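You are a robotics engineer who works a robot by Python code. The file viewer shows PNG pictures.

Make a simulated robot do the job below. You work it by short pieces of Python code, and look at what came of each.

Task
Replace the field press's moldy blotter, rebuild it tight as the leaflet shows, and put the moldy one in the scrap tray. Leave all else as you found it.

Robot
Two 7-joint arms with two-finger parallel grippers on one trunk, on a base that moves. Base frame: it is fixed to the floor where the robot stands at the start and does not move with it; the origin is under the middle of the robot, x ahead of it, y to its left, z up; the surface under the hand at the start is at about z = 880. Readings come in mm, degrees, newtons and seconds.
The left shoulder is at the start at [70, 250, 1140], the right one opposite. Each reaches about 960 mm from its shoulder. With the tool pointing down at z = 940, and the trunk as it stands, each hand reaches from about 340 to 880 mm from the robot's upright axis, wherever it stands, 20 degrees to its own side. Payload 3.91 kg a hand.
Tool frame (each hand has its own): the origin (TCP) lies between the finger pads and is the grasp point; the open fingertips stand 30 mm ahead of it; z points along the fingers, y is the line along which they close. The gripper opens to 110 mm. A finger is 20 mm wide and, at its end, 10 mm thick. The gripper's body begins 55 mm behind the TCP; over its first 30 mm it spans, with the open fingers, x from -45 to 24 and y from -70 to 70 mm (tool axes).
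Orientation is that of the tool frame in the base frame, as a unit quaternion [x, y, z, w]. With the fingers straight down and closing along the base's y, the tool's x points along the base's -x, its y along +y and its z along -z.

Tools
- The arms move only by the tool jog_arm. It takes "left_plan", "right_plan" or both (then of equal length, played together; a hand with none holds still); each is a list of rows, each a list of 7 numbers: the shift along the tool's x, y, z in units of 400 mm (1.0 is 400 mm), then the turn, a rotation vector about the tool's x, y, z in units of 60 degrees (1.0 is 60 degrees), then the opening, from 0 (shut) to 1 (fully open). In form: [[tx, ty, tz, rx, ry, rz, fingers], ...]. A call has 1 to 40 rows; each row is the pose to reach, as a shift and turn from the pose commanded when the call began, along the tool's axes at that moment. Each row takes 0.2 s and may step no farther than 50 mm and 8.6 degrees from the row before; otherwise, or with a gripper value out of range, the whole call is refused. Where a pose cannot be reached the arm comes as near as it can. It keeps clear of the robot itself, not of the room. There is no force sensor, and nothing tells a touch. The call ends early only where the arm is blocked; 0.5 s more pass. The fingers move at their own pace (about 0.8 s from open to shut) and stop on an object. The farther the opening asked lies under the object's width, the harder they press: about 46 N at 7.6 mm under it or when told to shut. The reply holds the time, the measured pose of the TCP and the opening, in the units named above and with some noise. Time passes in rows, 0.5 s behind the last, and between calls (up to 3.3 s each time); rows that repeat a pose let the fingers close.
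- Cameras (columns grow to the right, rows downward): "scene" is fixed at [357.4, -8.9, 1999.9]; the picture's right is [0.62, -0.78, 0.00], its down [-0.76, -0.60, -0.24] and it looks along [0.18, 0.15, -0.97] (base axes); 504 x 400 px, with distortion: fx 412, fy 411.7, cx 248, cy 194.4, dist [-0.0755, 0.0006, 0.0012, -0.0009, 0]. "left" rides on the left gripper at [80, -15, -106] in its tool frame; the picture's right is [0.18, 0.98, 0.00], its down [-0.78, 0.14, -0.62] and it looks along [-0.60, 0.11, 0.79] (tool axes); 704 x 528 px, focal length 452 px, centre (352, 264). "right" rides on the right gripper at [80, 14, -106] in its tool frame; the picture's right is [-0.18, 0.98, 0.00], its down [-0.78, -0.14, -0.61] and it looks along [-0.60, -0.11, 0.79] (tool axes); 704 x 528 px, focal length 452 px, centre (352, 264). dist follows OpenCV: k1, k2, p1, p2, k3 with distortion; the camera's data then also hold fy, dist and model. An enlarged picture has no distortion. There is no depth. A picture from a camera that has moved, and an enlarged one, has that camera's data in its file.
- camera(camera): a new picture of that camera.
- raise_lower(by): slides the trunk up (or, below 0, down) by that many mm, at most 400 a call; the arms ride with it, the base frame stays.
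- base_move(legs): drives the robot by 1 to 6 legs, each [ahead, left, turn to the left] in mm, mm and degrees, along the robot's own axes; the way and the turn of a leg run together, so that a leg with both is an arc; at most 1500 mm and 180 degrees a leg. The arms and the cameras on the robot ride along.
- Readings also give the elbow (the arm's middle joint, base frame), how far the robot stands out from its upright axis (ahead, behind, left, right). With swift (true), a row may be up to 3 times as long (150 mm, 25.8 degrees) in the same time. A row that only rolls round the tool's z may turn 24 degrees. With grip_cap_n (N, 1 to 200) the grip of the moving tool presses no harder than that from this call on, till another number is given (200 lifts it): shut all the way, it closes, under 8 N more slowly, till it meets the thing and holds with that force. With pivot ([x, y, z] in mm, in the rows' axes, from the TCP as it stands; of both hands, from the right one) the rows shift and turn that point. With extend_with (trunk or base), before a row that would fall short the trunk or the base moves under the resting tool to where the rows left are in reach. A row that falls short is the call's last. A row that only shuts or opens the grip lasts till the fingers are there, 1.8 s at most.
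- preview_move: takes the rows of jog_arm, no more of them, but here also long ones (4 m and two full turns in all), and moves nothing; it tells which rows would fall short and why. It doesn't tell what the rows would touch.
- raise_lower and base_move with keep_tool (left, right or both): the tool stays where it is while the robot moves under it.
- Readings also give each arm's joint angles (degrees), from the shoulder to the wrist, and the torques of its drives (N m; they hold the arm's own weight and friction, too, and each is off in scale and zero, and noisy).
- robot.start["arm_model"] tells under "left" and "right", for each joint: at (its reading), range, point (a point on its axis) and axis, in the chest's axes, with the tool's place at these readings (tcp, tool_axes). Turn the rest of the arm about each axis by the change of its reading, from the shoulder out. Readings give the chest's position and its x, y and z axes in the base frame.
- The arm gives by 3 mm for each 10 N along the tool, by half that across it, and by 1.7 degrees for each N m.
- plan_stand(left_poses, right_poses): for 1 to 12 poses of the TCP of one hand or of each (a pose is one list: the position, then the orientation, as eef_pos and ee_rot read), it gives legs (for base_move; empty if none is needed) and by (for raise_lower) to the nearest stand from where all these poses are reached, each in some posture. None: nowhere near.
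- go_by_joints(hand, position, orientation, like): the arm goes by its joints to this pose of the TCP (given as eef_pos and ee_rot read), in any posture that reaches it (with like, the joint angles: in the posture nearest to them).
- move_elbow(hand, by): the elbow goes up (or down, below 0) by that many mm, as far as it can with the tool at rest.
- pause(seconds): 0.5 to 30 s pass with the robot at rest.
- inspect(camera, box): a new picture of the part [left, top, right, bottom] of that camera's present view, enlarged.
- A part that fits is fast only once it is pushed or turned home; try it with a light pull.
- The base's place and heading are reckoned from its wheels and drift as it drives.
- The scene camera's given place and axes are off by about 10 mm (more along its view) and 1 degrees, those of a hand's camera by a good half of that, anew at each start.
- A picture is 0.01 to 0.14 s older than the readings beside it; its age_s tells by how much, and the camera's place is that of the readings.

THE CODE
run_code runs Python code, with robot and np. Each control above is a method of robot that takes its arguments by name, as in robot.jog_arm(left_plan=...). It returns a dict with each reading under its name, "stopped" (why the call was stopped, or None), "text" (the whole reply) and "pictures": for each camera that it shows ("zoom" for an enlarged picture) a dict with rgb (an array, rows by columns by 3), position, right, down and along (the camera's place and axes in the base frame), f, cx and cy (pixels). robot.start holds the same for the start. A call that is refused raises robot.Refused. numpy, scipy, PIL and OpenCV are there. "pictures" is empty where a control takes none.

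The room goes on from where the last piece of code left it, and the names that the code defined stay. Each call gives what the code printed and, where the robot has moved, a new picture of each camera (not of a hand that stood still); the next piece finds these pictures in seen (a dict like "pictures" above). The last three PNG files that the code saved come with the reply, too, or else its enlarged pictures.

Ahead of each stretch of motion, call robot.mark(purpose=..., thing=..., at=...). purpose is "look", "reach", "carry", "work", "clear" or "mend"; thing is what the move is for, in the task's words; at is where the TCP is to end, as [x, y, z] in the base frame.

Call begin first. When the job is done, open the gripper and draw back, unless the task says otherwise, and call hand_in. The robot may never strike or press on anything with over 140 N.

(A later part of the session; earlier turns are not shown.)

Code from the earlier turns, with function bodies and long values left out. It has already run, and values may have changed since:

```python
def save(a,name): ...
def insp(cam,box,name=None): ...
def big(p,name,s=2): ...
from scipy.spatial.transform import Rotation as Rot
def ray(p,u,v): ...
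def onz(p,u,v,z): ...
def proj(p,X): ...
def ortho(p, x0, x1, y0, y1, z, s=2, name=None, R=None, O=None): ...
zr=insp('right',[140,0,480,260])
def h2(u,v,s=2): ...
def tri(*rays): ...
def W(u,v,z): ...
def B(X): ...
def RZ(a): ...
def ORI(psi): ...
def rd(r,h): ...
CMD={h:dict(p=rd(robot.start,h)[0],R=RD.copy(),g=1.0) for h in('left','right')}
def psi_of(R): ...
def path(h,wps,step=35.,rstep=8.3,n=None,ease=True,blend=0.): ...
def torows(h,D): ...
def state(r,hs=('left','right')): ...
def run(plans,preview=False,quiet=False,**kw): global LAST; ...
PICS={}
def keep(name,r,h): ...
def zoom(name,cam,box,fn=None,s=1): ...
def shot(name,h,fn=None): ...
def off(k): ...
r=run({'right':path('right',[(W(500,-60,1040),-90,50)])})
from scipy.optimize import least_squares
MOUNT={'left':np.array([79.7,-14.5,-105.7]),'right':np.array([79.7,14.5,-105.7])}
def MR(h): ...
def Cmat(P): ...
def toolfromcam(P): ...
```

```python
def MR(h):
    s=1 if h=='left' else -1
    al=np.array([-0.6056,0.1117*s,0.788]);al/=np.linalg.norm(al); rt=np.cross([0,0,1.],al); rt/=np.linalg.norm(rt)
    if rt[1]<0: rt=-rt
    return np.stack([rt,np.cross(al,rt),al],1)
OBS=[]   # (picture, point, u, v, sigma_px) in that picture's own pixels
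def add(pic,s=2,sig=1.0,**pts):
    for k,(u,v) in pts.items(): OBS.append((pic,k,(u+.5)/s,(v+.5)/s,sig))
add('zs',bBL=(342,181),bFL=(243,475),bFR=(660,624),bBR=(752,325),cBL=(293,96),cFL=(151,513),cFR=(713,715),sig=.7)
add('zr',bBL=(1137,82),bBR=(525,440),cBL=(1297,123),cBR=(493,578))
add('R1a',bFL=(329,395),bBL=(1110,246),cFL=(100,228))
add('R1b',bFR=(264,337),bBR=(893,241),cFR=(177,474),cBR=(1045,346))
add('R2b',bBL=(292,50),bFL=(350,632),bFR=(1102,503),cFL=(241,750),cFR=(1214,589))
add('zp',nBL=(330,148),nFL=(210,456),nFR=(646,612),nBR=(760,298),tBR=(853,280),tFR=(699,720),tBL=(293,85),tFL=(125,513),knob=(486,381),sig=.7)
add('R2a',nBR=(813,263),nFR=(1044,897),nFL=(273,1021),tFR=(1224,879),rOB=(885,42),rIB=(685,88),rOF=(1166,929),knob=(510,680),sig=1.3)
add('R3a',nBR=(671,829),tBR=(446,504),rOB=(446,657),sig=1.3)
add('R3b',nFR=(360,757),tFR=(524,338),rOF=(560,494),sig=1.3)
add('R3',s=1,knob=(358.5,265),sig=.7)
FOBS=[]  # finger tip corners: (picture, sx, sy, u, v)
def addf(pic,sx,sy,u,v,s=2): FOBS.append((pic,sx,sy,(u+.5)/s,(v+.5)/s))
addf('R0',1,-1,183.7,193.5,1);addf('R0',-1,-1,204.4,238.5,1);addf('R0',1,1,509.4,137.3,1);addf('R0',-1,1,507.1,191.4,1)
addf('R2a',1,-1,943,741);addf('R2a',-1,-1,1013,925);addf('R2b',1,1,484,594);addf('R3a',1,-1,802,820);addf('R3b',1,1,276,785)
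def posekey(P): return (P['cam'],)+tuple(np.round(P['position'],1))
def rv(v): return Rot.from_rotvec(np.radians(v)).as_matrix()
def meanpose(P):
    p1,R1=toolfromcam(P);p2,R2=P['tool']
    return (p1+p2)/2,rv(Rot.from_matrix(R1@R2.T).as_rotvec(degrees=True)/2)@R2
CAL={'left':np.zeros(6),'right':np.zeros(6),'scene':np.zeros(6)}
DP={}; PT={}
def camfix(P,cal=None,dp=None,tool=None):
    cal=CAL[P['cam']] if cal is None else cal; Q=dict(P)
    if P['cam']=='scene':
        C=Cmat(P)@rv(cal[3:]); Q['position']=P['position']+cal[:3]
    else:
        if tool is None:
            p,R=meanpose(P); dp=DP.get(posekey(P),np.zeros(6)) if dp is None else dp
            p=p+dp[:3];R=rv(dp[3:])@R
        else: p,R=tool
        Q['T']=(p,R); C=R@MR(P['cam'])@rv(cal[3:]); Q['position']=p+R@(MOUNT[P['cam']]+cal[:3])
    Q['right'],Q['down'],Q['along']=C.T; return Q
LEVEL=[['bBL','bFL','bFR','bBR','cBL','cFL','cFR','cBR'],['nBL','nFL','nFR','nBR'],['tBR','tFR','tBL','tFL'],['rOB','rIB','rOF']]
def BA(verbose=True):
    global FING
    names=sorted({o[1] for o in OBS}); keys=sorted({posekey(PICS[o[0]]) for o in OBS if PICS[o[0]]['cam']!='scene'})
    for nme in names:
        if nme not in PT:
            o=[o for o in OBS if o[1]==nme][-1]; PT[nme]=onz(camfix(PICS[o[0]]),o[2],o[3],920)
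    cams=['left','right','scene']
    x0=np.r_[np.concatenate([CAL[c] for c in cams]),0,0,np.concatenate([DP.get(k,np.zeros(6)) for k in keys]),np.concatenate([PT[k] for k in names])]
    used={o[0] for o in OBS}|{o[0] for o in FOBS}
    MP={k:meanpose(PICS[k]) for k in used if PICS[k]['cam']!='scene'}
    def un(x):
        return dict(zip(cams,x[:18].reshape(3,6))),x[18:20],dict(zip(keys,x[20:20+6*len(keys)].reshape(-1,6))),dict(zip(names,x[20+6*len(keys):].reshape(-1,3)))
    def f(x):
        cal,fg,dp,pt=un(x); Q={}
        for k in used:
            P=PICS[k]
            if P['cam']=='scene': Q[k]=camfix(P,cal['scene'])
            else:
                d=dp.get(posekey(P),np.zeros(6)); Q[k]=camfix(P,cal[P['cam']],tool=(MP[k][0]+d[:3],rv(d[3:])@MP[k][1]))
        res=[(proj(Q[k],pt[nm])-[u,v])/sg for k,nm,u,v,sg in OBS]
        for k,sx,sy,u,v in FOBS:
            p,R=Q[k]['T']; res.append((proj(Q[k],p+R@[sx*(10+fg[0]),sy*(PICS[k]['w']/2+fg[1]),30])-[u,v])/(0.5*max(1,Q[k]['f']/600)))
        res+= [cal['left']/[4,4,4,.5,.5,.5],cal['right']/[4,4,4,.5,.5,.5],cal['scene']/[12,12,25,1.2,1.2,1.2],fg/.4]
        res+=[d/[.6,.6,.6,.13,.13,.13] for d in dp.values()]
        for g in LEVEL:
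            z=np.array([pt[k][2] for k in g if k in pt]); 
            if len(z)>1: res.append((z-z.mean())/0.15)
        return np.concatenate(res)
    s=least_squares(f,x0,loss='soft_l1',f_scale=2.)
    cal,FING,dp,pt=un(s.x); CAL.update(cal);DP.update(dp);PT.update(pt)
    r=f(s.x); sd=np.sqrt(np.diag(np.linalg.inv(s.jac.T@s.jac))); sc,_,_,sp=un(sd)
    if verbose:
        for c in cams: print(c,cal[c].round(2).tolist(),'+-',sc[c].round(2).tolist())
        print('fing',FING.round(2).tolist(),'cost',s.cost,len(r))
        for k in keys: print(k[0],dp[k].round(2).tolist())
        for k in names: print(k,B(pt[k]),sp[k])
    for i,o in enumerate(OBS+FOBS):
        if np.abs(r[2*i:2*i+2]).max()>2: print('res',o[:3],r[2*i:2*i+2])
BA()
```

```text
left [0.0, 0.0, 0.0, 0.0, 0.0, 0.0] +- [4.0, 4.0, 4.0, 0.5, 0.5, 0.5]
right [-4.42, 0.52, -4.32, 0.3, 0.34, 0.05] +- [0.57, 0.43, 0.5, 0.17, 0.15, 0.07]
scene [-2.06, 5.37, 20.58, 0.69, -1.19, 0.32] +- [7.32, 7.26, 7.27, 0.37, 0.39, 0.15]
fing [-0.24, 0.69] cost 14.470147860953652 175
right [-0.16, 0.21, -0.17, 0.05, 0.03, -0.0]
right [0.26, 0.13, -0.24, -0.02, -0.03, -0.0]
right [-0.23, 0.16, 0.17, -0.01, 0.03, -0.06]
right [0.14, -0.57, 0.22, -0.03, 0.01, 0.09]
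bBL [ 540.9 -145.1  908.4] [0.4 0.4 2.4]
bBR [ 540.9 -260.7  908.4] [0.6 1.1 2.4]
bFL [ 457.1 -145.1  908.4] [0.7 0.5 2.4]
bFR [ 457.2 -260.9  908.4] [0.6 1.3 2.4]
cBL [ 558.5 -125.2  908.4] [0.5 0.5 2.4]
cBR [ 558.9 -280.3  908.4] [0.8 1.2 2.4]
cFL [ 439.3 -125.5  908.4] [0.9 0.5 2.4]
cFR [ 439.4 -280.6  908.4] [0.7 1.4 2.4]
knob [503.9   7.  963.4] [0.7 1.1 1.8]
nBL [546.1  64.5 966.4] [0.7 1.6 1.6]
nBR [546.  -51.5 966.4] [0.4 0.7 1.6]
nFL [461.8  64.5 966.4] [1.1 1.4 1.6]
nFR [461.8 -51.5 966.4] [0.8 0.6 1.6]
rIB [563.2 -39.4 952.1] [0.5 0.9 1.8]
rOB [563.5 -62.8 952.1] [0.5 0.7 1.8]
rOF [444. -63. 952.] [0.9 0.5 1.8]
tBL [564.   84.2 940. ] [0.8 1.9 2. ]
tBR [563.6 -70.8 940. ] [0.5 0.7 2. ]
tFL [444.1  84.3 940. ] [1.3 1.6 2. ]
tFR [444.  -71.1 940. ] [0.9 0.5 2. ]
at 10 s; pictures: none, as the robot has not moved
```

```python
def Z(k,u,v,z,s=2): return B(onz(camfix(PICS[k]),(u+.5)/s,(v+.5)/s,z))
def vert(k,top,z,pts,s=2):
    X=W(*Z(k,*top,z,s)); out=[]
    for u,v in pts:
        o,d=ray(camfix(PICS[k]),(u+.5)/s,(v+.5)/s); t=((X-o)[:2]@d[:2])/(d[:2]@d[:2]); out.append(round(float(o[2]+t*d[2]),1))
    return B(X),out
print('layers F',vert('R3b',(524,338),940,[(501,303),(488,283),(478,267),(467,252)]))
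print('layers B',vert('R3a',(446,504),940,[(475,460),(491,435),(504,415),(517,397)]))
print('bar',vert('R3b',(560,494),952,[(532,446)]),vert('R3a',(446,657),952,[(479,596)]))
print('nut',vert('R3b',(345,574),966,[(328,533)]),vert('R3a',(611,665),966,[(637,619)]))
for k,c,pts in (('R3b','nFR',[(345,574),(446,585),(522,641),(550,727),(531,819),(210,877),(173,795),(189,697),(252,618)]),('R3a','nBR',[(611,665),(711,673),(799,722),(852,804),(853,889),(560,938),(502,859),(493,772),(535,701)])):
    c=B(PT[c]); q=np.array([Z(k,*p,966) for p in pts])-c
    print(np.hypot(q[:,0],q[:,1]),np.degrees(np.arctan2(q[:,1],q[:,0]))%30)
print('rails',[Z('R3',*p,892,1) for p in [(84,208),(14,221),(157,317),(97,325)]],[Z('R1',*p,892,1) for p in [(576,139),(652,127)]],[Z('R0',*q,892,1) for q in [(386,229),(497,180),(408,267),(514,225),(644,108),(652,166)]])
print('tray',vert('R1b',(1175,490),880,[(1205,607)]),Z('R1b',100,775,912),Z('R1b',1243,625,912),Z('R1b',640,696,912))
zoom('S3a','scene',[335,228,440,328],'a.png',2)
zoom('R3c','right',[0,170,220,335],'b.png',2)
```

```text
layers F (array([444., -71., 940.]), [930.3, 924.4, 919.6, 914.6])
layers B (array([563.6, -70.8, 940. ]), [930.0, 924.0, 919.0, 914.2])
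bar (array([444., -63., 952.]), [940.8]) (array([563.6, -62.8, 952. ]), [940.1])
nut (array([461.8, -65.2, 966. ]), [957.4]) (array([546.1, -65.1, 966. ]), [957.2])
[13.7 13.6 13.8 13.9 14.3 14.2 13.9 13.6 13.6] [29.9 28.9 28.3 28.5 28.9  2.8  2.4  0.4 29.9]
[13.5 13.5 13.8 14.2 14.4 14.1 13.9 13.8 13.6] [ 0.8 29.3 28.7 27.5 27.8  2.7  0.6 29.6 29.5]
rails [array([681.2, -18.2, 892. ]), array([732.5, -17.6, 892. ]), array([677.5,  83.4, 892. ]), array([728.5,  82.8, 892. ])] [array([ 678.8, -238.4,  892. ]), array([ 730.9, -238.6,  892. ])] [array([ 684.1, -234.7,  892. ]), array([ 684.8, -133.4,  892. ]), array([ 732.8, -235.3,  892. ]), array([ 734.9, -133.7,  892. ]), array([680., -19., 892.]), array([733.2, -19.4, 892. ])]
tray (array([ 577.8, -328.3,  880. ]), [908.5]) [ 414.  -329.1  912. ] [ 582.4 -329.6  912. ] [ 495.7 -327.8  912. ]
at 10 s; pictures: a.png, b.png
```

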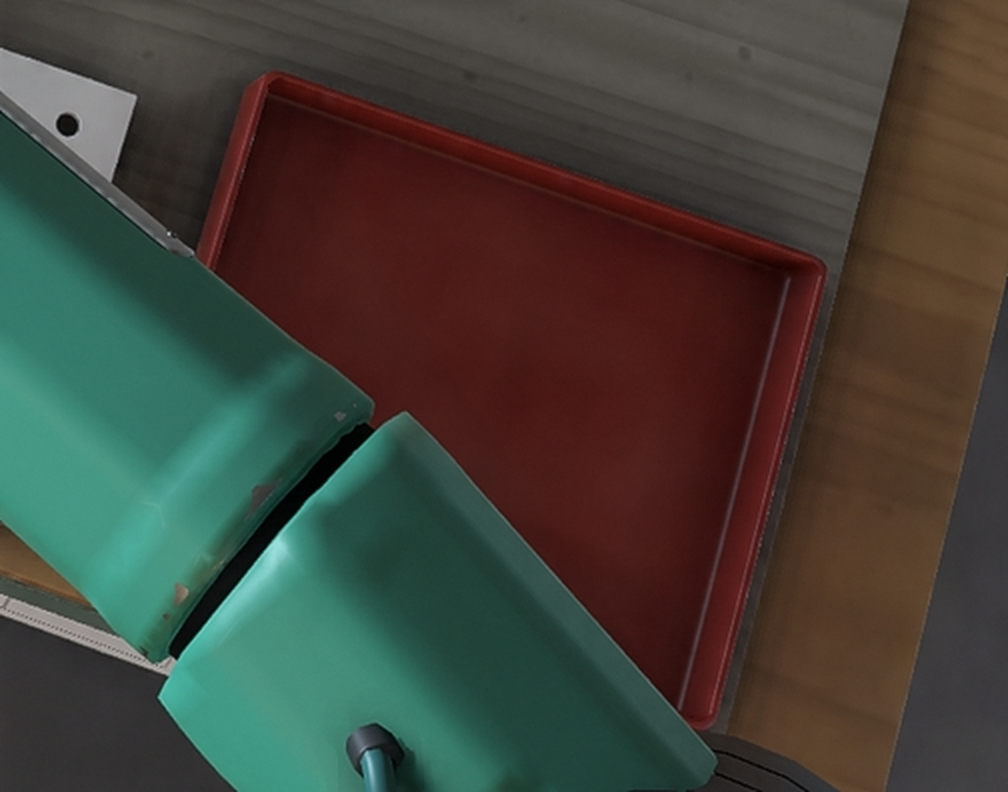

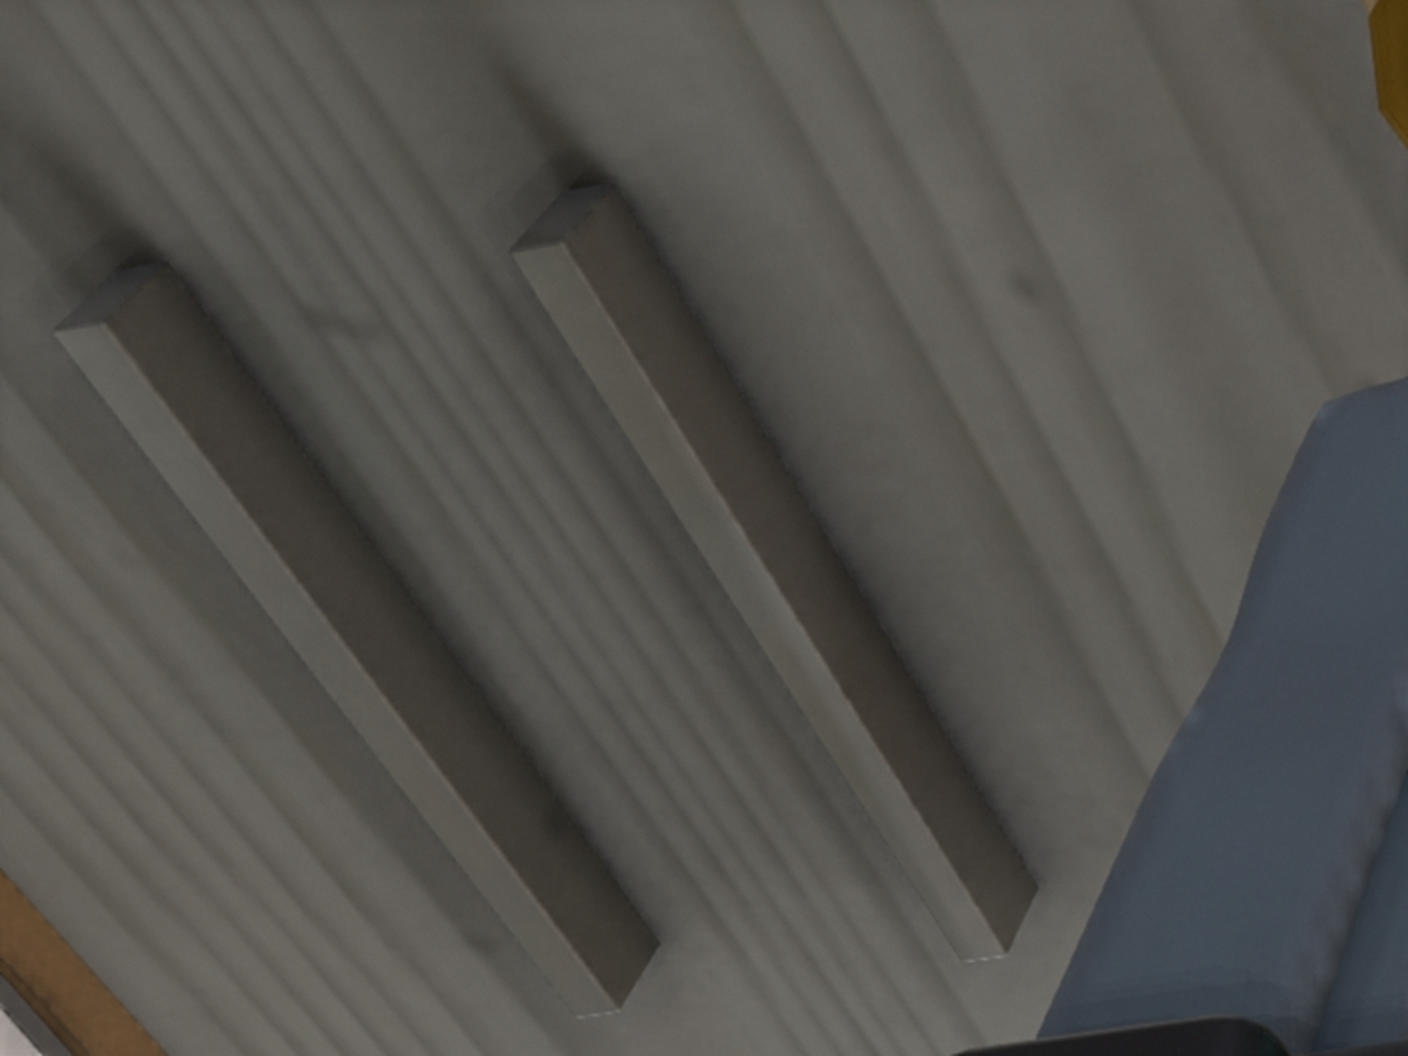

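```python
print('tray',[Z('S3a',*q,910) for q in [(268,78),(822,263),(712,724),(262,98)]],[Z('S3a',*q,884) for q in [(268,100),(786,277),(680,705)]])
print('rail',vert('R3c',(564,241),894,[(613,185)]),vert('R3c',(1006,955),894,[(1040,887)]))
def est(k):
    p,R=camfix(PICS[k])['T']; return B(p),psi_of(R),B(R[:,2])[:2]*57.3
for k in ('R1','R2','R3'): print(est(k))
CMD['right']['p']+=W(-2.5,-0.3,0.8)
robot.mark(purpose='reach',thing='front right nut',at=W(461.8,-51.5,985).tolist())
r=run({'right':path('right',[(W(461.8,-51.5,1004),15,44)])}); shot('R4','right'); print(est('R4'))
zoom('R4a','right',[230,60,470,240],'a.png',2)
Q=camfix(PICS['R4a']);print({k:proj(Q,PT[k])*2 for k in('nFR','tFR','rOF')})
```

```text
tray [array([ 580., -322.,  910.]), array([ 582.2, -518.9,  910. ]), array([ 421. , -520.7,  910. ]), array([ 572.5, -322. ,  910. ])] [array([ 578.1, -329. ,  884. ]), array([ 578.9, -517.6,  884. ]), array([ 425.3, -518.4,  884. ])]
rail (array([677. , -19.2, 894. ]), [882.6]) (array([677. ,  83.5, 894. ]), [881.7])
(array([ 526.2, -158.4, 1096. ]), np.float64(-89.70252997663538), array([-0.4, -0. ]))
(array([ 511.2, -108.8, 1068.5]), np.float64(-180.00284042382646), array([-0.1, -0.3]))
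(array([ 497.3,  -61. , 1041. ]), np.float64(89.86589468602477), array([-0.1, -0.3]))
right B [ 461.9  -50.5 1001.9] err [ 0.1  1.  -2.1] rot [0. 0. 0.] psi 105.0 w 43.9 j [113.7, 4.1, -105.6, 101.9, -68.8, 72.7, 147.8] tq [24.04, 5.05, 10.06, -2.5, -0.18, 0.32, 0.57]
(array([ 461.6,  -50.2, 1001.9]), np.float64(105.10388813223291), array([-0., -0.]))
{'nFR': array([680.3, 716.1]), 'tFR': array([980.2, 271.8]), 'rOF': array([977.5, 465.1])}
at 11 s; pictures: scene, right, a.png
```

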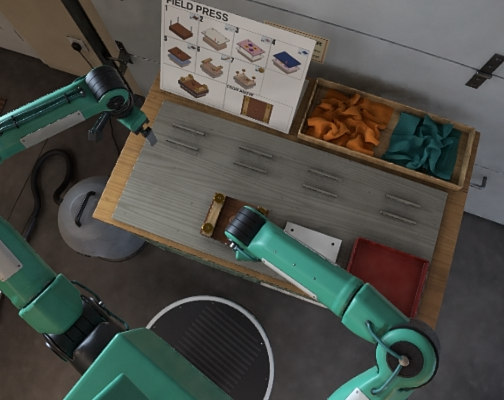

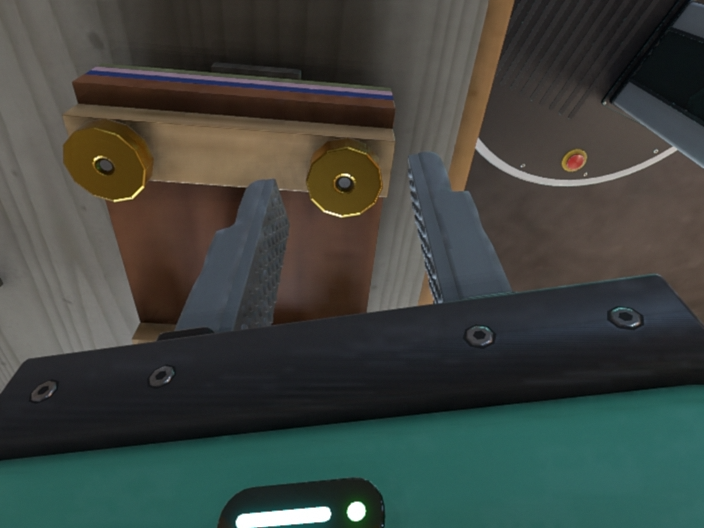

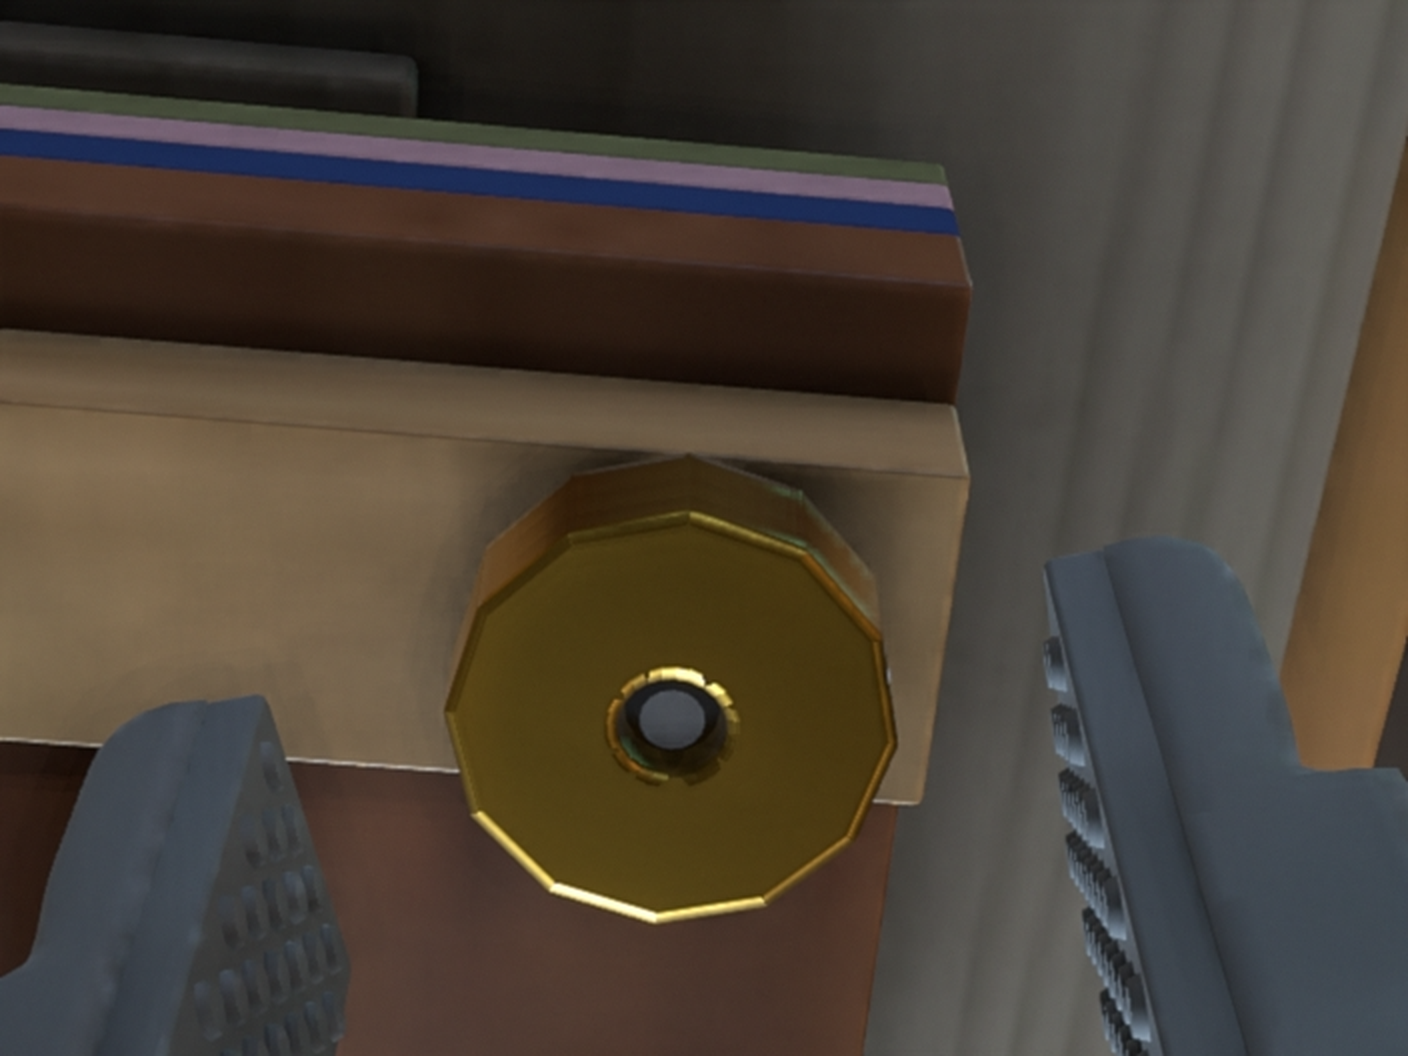

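```python
add('R4a',nFR=(673,726),tFR=(971,287),rOF=(968,477),sig=1.3)
addf('R4a',1,-1,263,695);addf('R4a',1,1,1045,563)
zoom('R4b','right',[30,50,270,230],'a.png',2)
Q=camfix(PICS['R4b']);print({k:proj(Q,PT[k])*2 for k in('nBR','tBR','rOB')})
```

```text
{'nBR': array([431.4, 669.6]), 'tBR': array([243.8, 175.3]), 'rOB': array([187.6, 370.5])}
at 11 s; pictures: a.png
```

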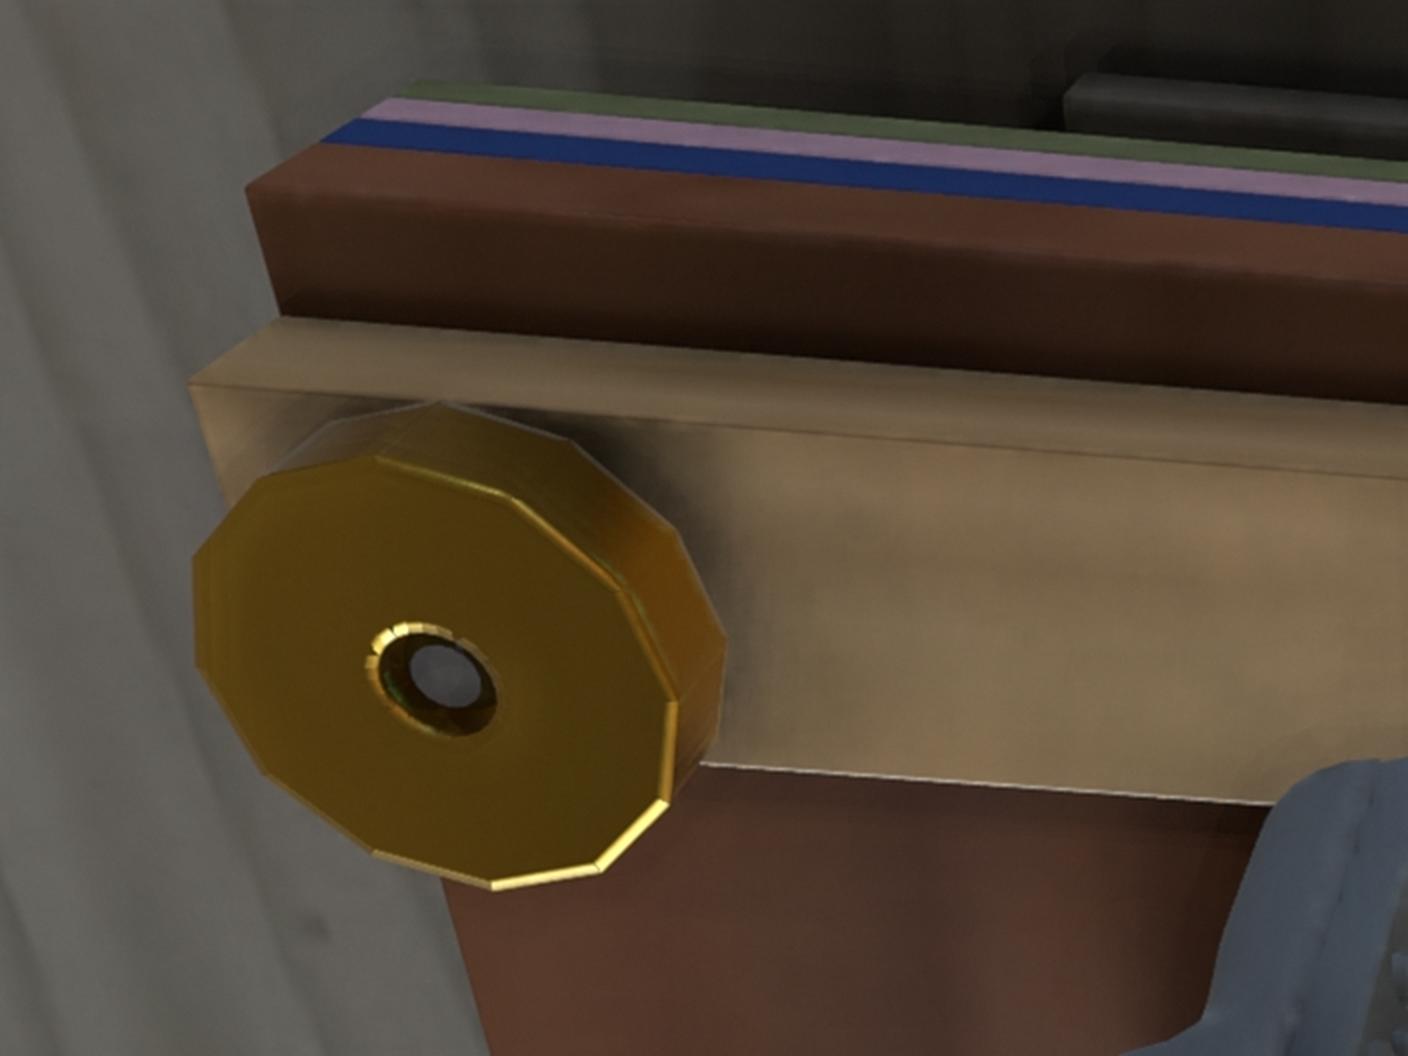

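```python
add('R4b',nBR=(435,681),tBR=(246,188),rOB=(190,383),sig=1.3)
BA()
print(est('R4'), B(CMD['right']['p']))
p,R=camfix(PICS['R4'])['T']; print('nut in tool',R.T@(PT['nFR']-p))
```

```text
left [0.0, 0.0, 0.0, 0.0, 0.0, 0.0] +- [4.0, 4.0, 4.0, 0.5, 0.5, 0.5]
right [-4.14, 0.67, -4.72, 0.28, 0.31, 0.06] +- [0.52, 0.39, 0.42, 0.15, 0.14, 0.07]
scene [-2.21, 5.96, 22.96, 0.67, -1.17, 0.35] +- [7.14, 7.19, 5.78, 0.37, 0.38, 0.14]
fing [-0.22, 0.83] cost 17.132674798670724 197
right [-0.1, -0.65, 0.23, -0.02, -0.01, 0.01]
right [-0.09, 0.26, -0.16, 0.06, 0.02, -0.01]
right [0.24, 0.48, -0.38, 0.0, -0.03, -0.02]
right [-0.17, 0.22, 0.13, 0.0, 0.02, -0.07]
right [0.13, -0.37, 0.16, -0.04, -0.0, 0.08]
bBL [ 541.1 -145.   908.1] [0.4 0.4 1.8]
bBR [ 541.  -260.9  908.1] [0.6 0.9 1.8]
bFL [ 457.  -145.   908.1] [0.5 0.5 1.8]
bFR [ 457.  -261.   908.1] [0.5 1.  1.8]
cBL [ 558.7 -125.1  908.1] [0.5 0.5 1.8]
cBR [ 559.  -280.6  908.1] [0.7 0.9 1.8]
cFL [ 439.2 -125.3  908.1] [0.6 0.4 1.8]
cFR [ 439.2 -280.8  908.1] [0.6 1.1 1.8]
knob [504.    7.5 963.3] [0.5 0.9 1.4]
nBL [546.4  65.1 966.2] [0.6 1.3 1.2]
nBR [546.1 -51.1 966.2] [0.4 0.6 1.1]
nFL [461.9  65.1 966.2] [0.8 1.1 1.2]
nFR [461.8 -51.1 966.2] [0.5 0.5 1.2]
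rIB [563.5 -39.1 952. ] [0.5 0.7 1.3]
rOB [563.8 -62.6 952. ] [0.4 0.6 1.3]
rOF [444.  -62.7 952. ] [0.6 0.5 1.3]
tBL [564.3  84.7 940. ] [0.7 1.5 1.5]
tBR [563.9 -70.6 939.9] [0.5 0.6 1.4]
tFL [444.2  85.  940. ] [1.  1.3 1.5]
tFR [444.  -70.7 940. ] [0.6 0.4 1.4]
(array([ 461.3,  -50.8, 1002.1]), np.float64(105.11471429646771), array([-0. , -0.1])) [ 461.8  -51.5 1004. ]
nut in tool [ 0.4 -0.4 35.9]
at 11 s; pictures: none, as the robot has not moved
```

```python
def cat(*Ds): return np.concatenate(Ds)
def hold(D,g,n=1):
    q=D[-1].copy(); q[4]=g/110.; return cat(D,np.tile(q,(n,1)))
def here(h): c=CMD[h]; return np.r_[c['p'],0,c['g']][None]
def roll(h,ang,dz=0,step=20.):
    n=int(np.ceil(abs(ang)/step))+1; v=np.ones(n); v[0]=v[-1]=.5; t=np.cumsum(v)/v.sum()
    D=np.tile(here(h),(n,1)); D[:,3]=t*ang; D[:,2]+=t*dz; return D
D=hold(path('right',[(CMD['right']['p']+W(.5,-.3,-17),0,38)],step=10),0)
r=run({'right':D}); shot('R5','right'); print(est('R5'))
zoom('R5a','right',[230,100,470,280],'a.png',1)
robot.mark(purpose='work',thing='front right nut',at=CMD['right']['p'].tolist())
r=run({'right':roll('right',90,step=12)}); shot('R6','right'); print(est('R6'))
zoom('R6a','right',[230,100,470,280],'b.png',1)
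```

```text
right B [462.  -51.6 985.8] err [-0.3  0.2 -1.2] rot [-0.2  0.2  0.1] psi 105.1 w 25.6 j [112.4, 3.8, -106.9, 102.0, -70.2, 71.5, 148.0] tq [23.71, 4.33, 10.23, -3.32, -0.56, 0.13, 0.6]
(array([462. , -52.7, 985.8]), np.float64(105.1393797171132), array([-0.2, -0.2]))
right B [462.6 -50.6 986. ] err [ 0.3  1.2 -1. ] rot [ 0.1 -0.1  0.3] psi -164.7 w 25.3 j [104.9, 5.7, -99.3, 102.2, -77.3, 79.3, 60.5] tq [24.8, 4.34, 10.52, -1.36, -0.31, 0.8, 0.59]
(array([462.6, -51.4, 985.5]), np.float64(-164.6230244352601), array([0.2, 0.1]))
at 15 s; pictures: scene, right, a.png, b.png
```

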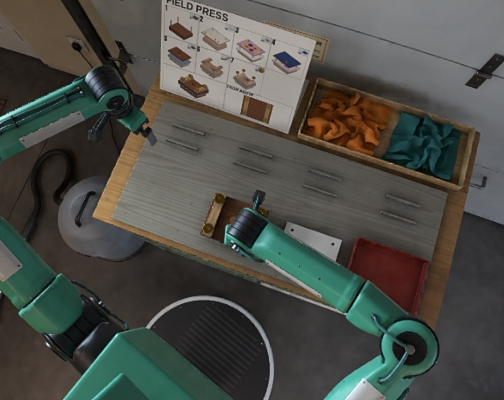

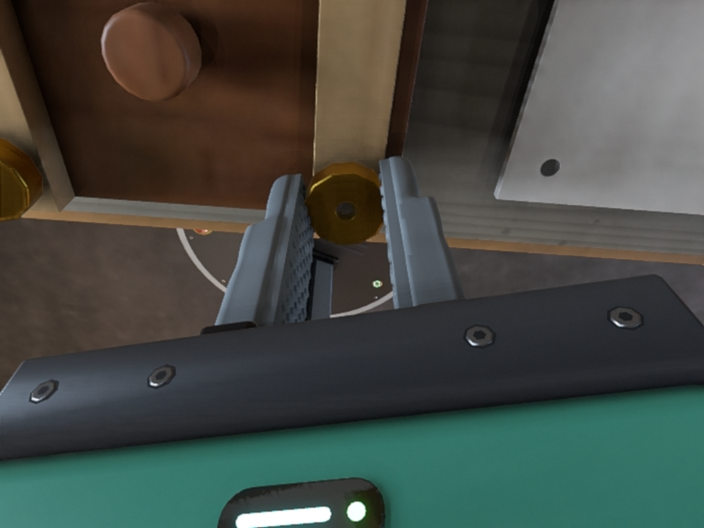

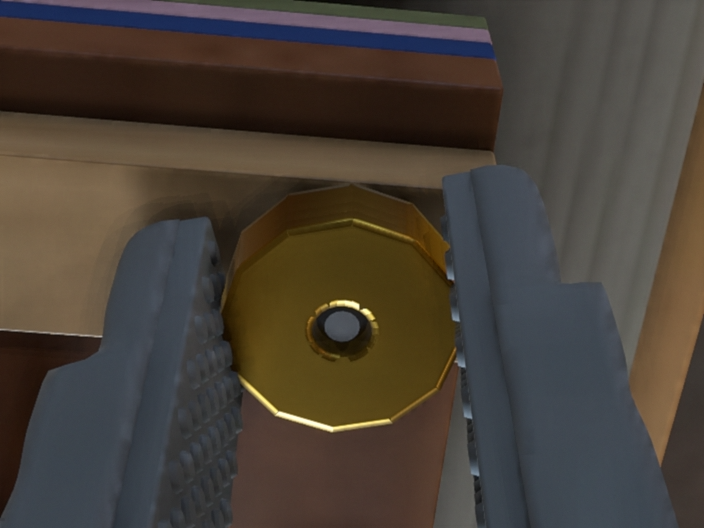

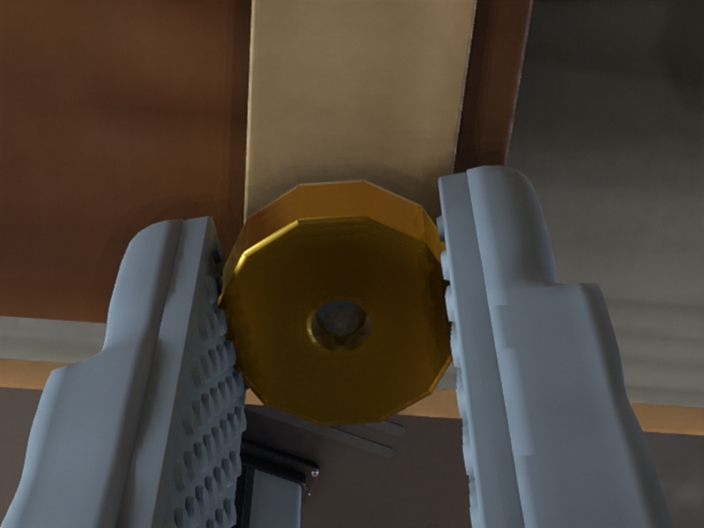

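```python
zoom('R6z','right',[295,165,395,240],'a.png',1)
D=roll('right',210,dz=2.0,step=15)
try: r=run({'right':D})
except robot.Refused as e:
    print('refused',e); r=run({'right':D},swift=True)
shot('R7','right'); print(est('R7'))
zoom('R7z','right',[295,165,395,240],'b.png',1)
```

```text
right B [463.4 -51.  987.7] err [ 1.1  0.8 -1.3] rot [-0.1 -0.  -0.2] psi 44.8 w 25.3 j [95.6, 6.2, -89.7, 102.0, -84.7, 89.9, -147.6] tq [26.79, 2.35, 13.01, -0.56, -0.2, 0.22, 0.61]
(array([462.8, -51.4, 987. ]), np.float64(44.96505287578861), array([ 0. , -0.2]))
at 18 s; pictures: scene, right, a.png, b.png
```

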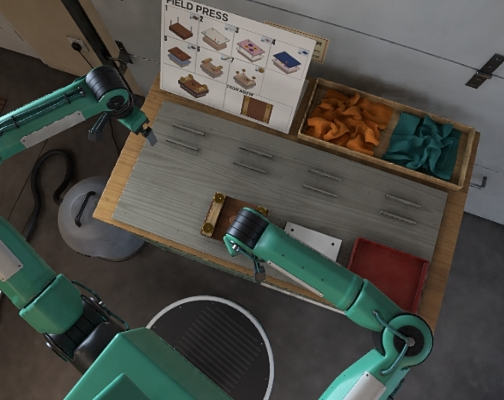

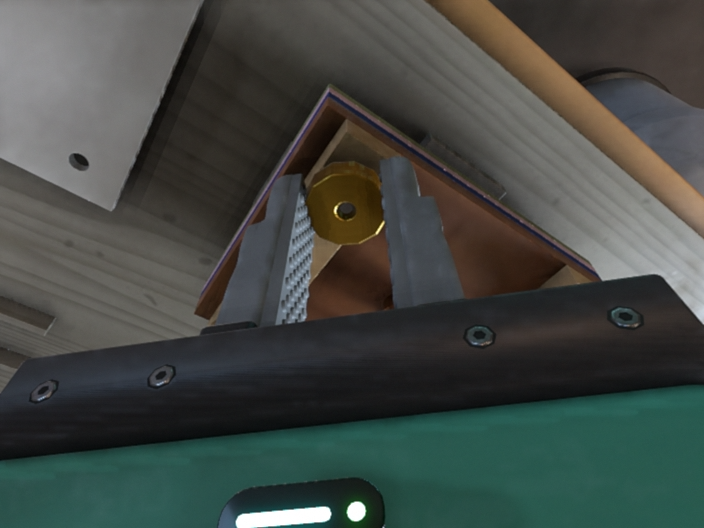

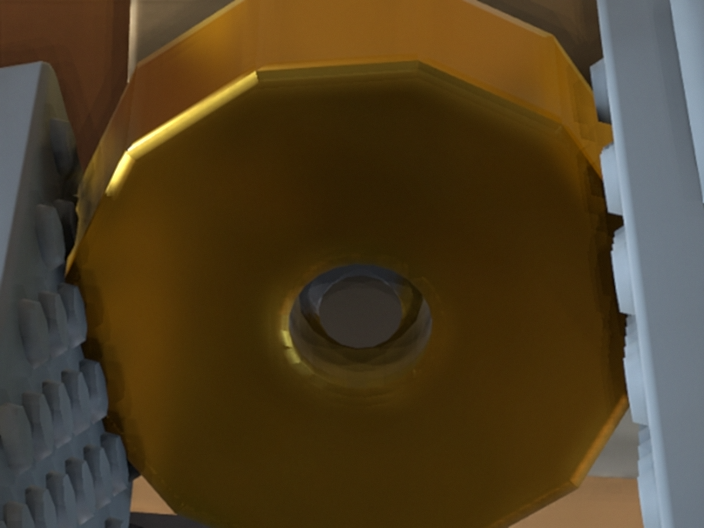

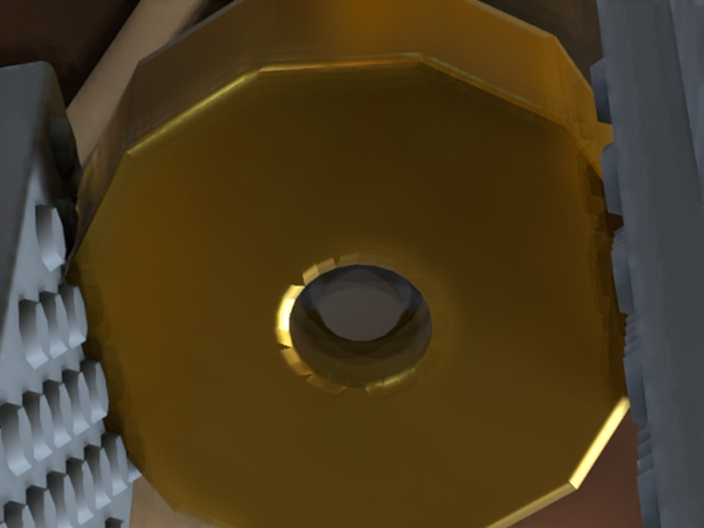

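```python
zoom('R7a','right',[270,60,430,180],'a.png',2)
zoom('R7b','right',[40,120,320,330],'b.png',2)
for k,ps in (('R7a',('tFR','rOF')),('R7b',('bBL','cBL','tBR'))):
    Q=camfix(PICS[k]);print({n:proj(Q,PT[n])*2 for n in ps})
```

```text
{'tFR': array([535.4, 356.5]), 'rOF': array([703.9, 584.8])}
{'bBL': array([188.3, 212.2]), 'cBL': array([353.7, 461.2]), 'tBR': array([774.7, 955.2])}
at 18 s; pictures: a.png, b.png
```

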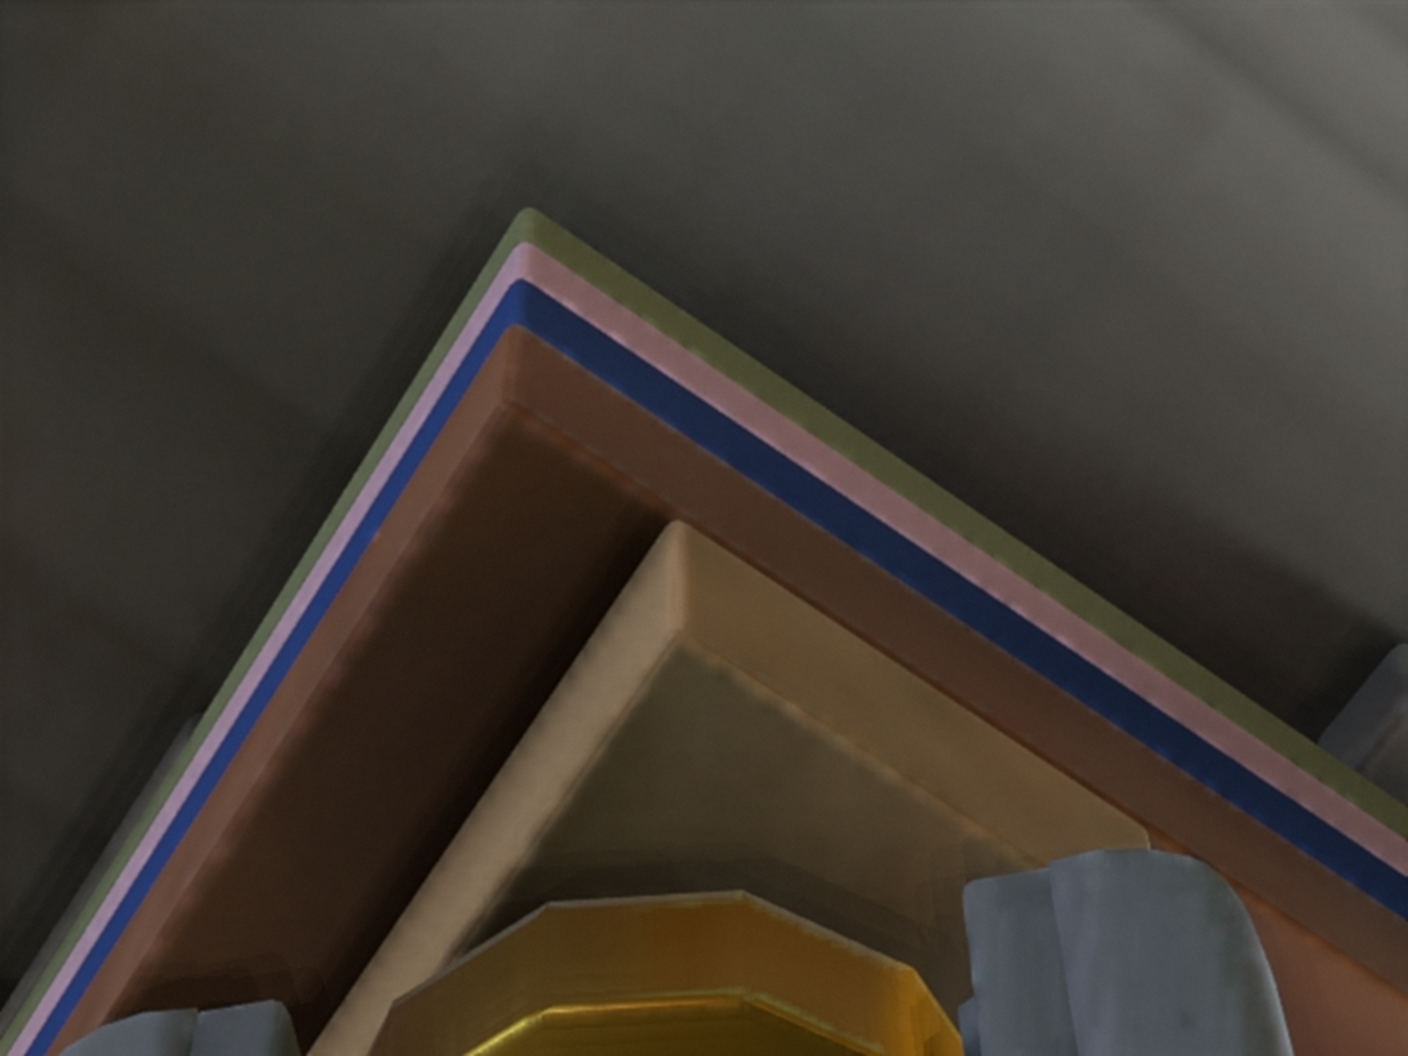

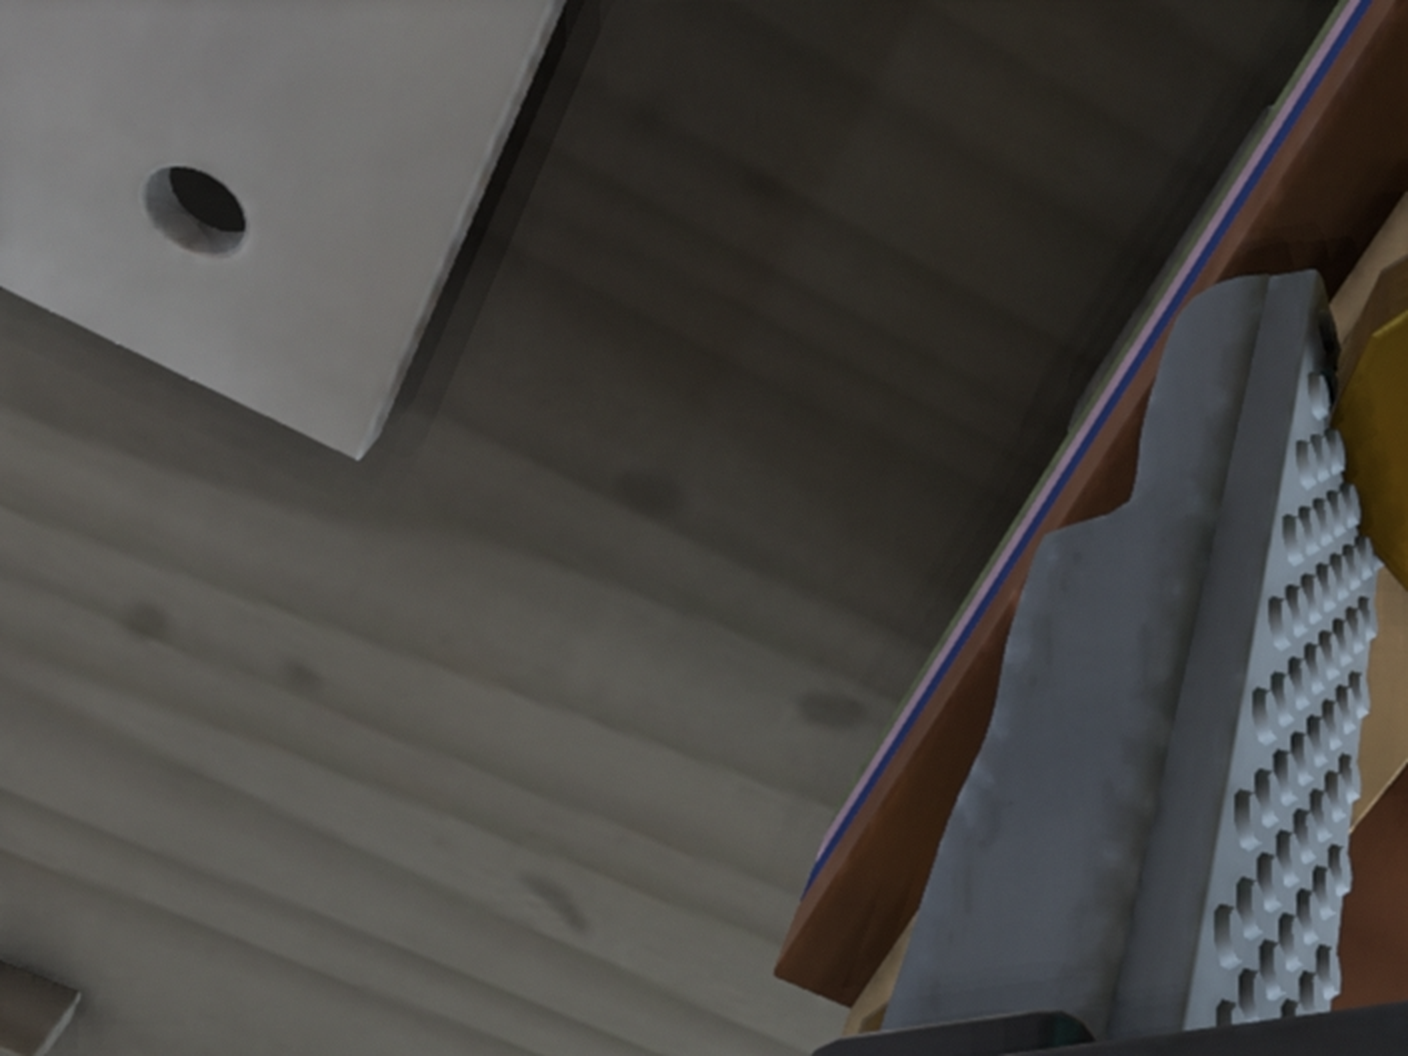

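```python
def regrip(h,ang,gopen=36,dz=0):
    D=roll(h,ang,dz=dz,step=23.); D[:,4]=gopen/110
    D=cat(hold(here(h),gopen)[1:],D); return hold(D,0)
robot.mark(purpose='work',thing='front right nut',at=CMD['right']['p'].tolist())
r=run({'right':regrip('right',-300,dz=-0.7)})
zoom('R8z','right',[295,165,395,240],'a.png',1)
r=run({'right':roll('right',300,dz=1.5,step=22)})
zoom('R9z','right',[295,165,395,240],'b.png',1)
zoom('R9a','right',[270,60,430,180],'c.png',2)
```

```text
right B [462.2 -51.3 988.1] err [-0.1  0.5 -0.2] rot [-0.1  0.1 -0.2] psi 104.8 w 26.5 j [112.7, 3.9, -106.6, 102.0, -69.9, 71.7, 148.3] tq [23.99, 4.25, 9.97, -2.01, -0.09, 0.43, 0.56]
right B [461.4 -50.8 989.8] err [-0.9  1.   0. ] rot [0.1 0.1 0.1] psi 45.1 w 26.5 j [95.7, 6.4, -89.4, 102.0, -84.2, 89.9, -147.9] tq [24.52, 1.41, 11.9, -1.14, -0.6, 0.09, 0.58]
at 26 s; pictures: scene, a.png, b.png, c.png
```

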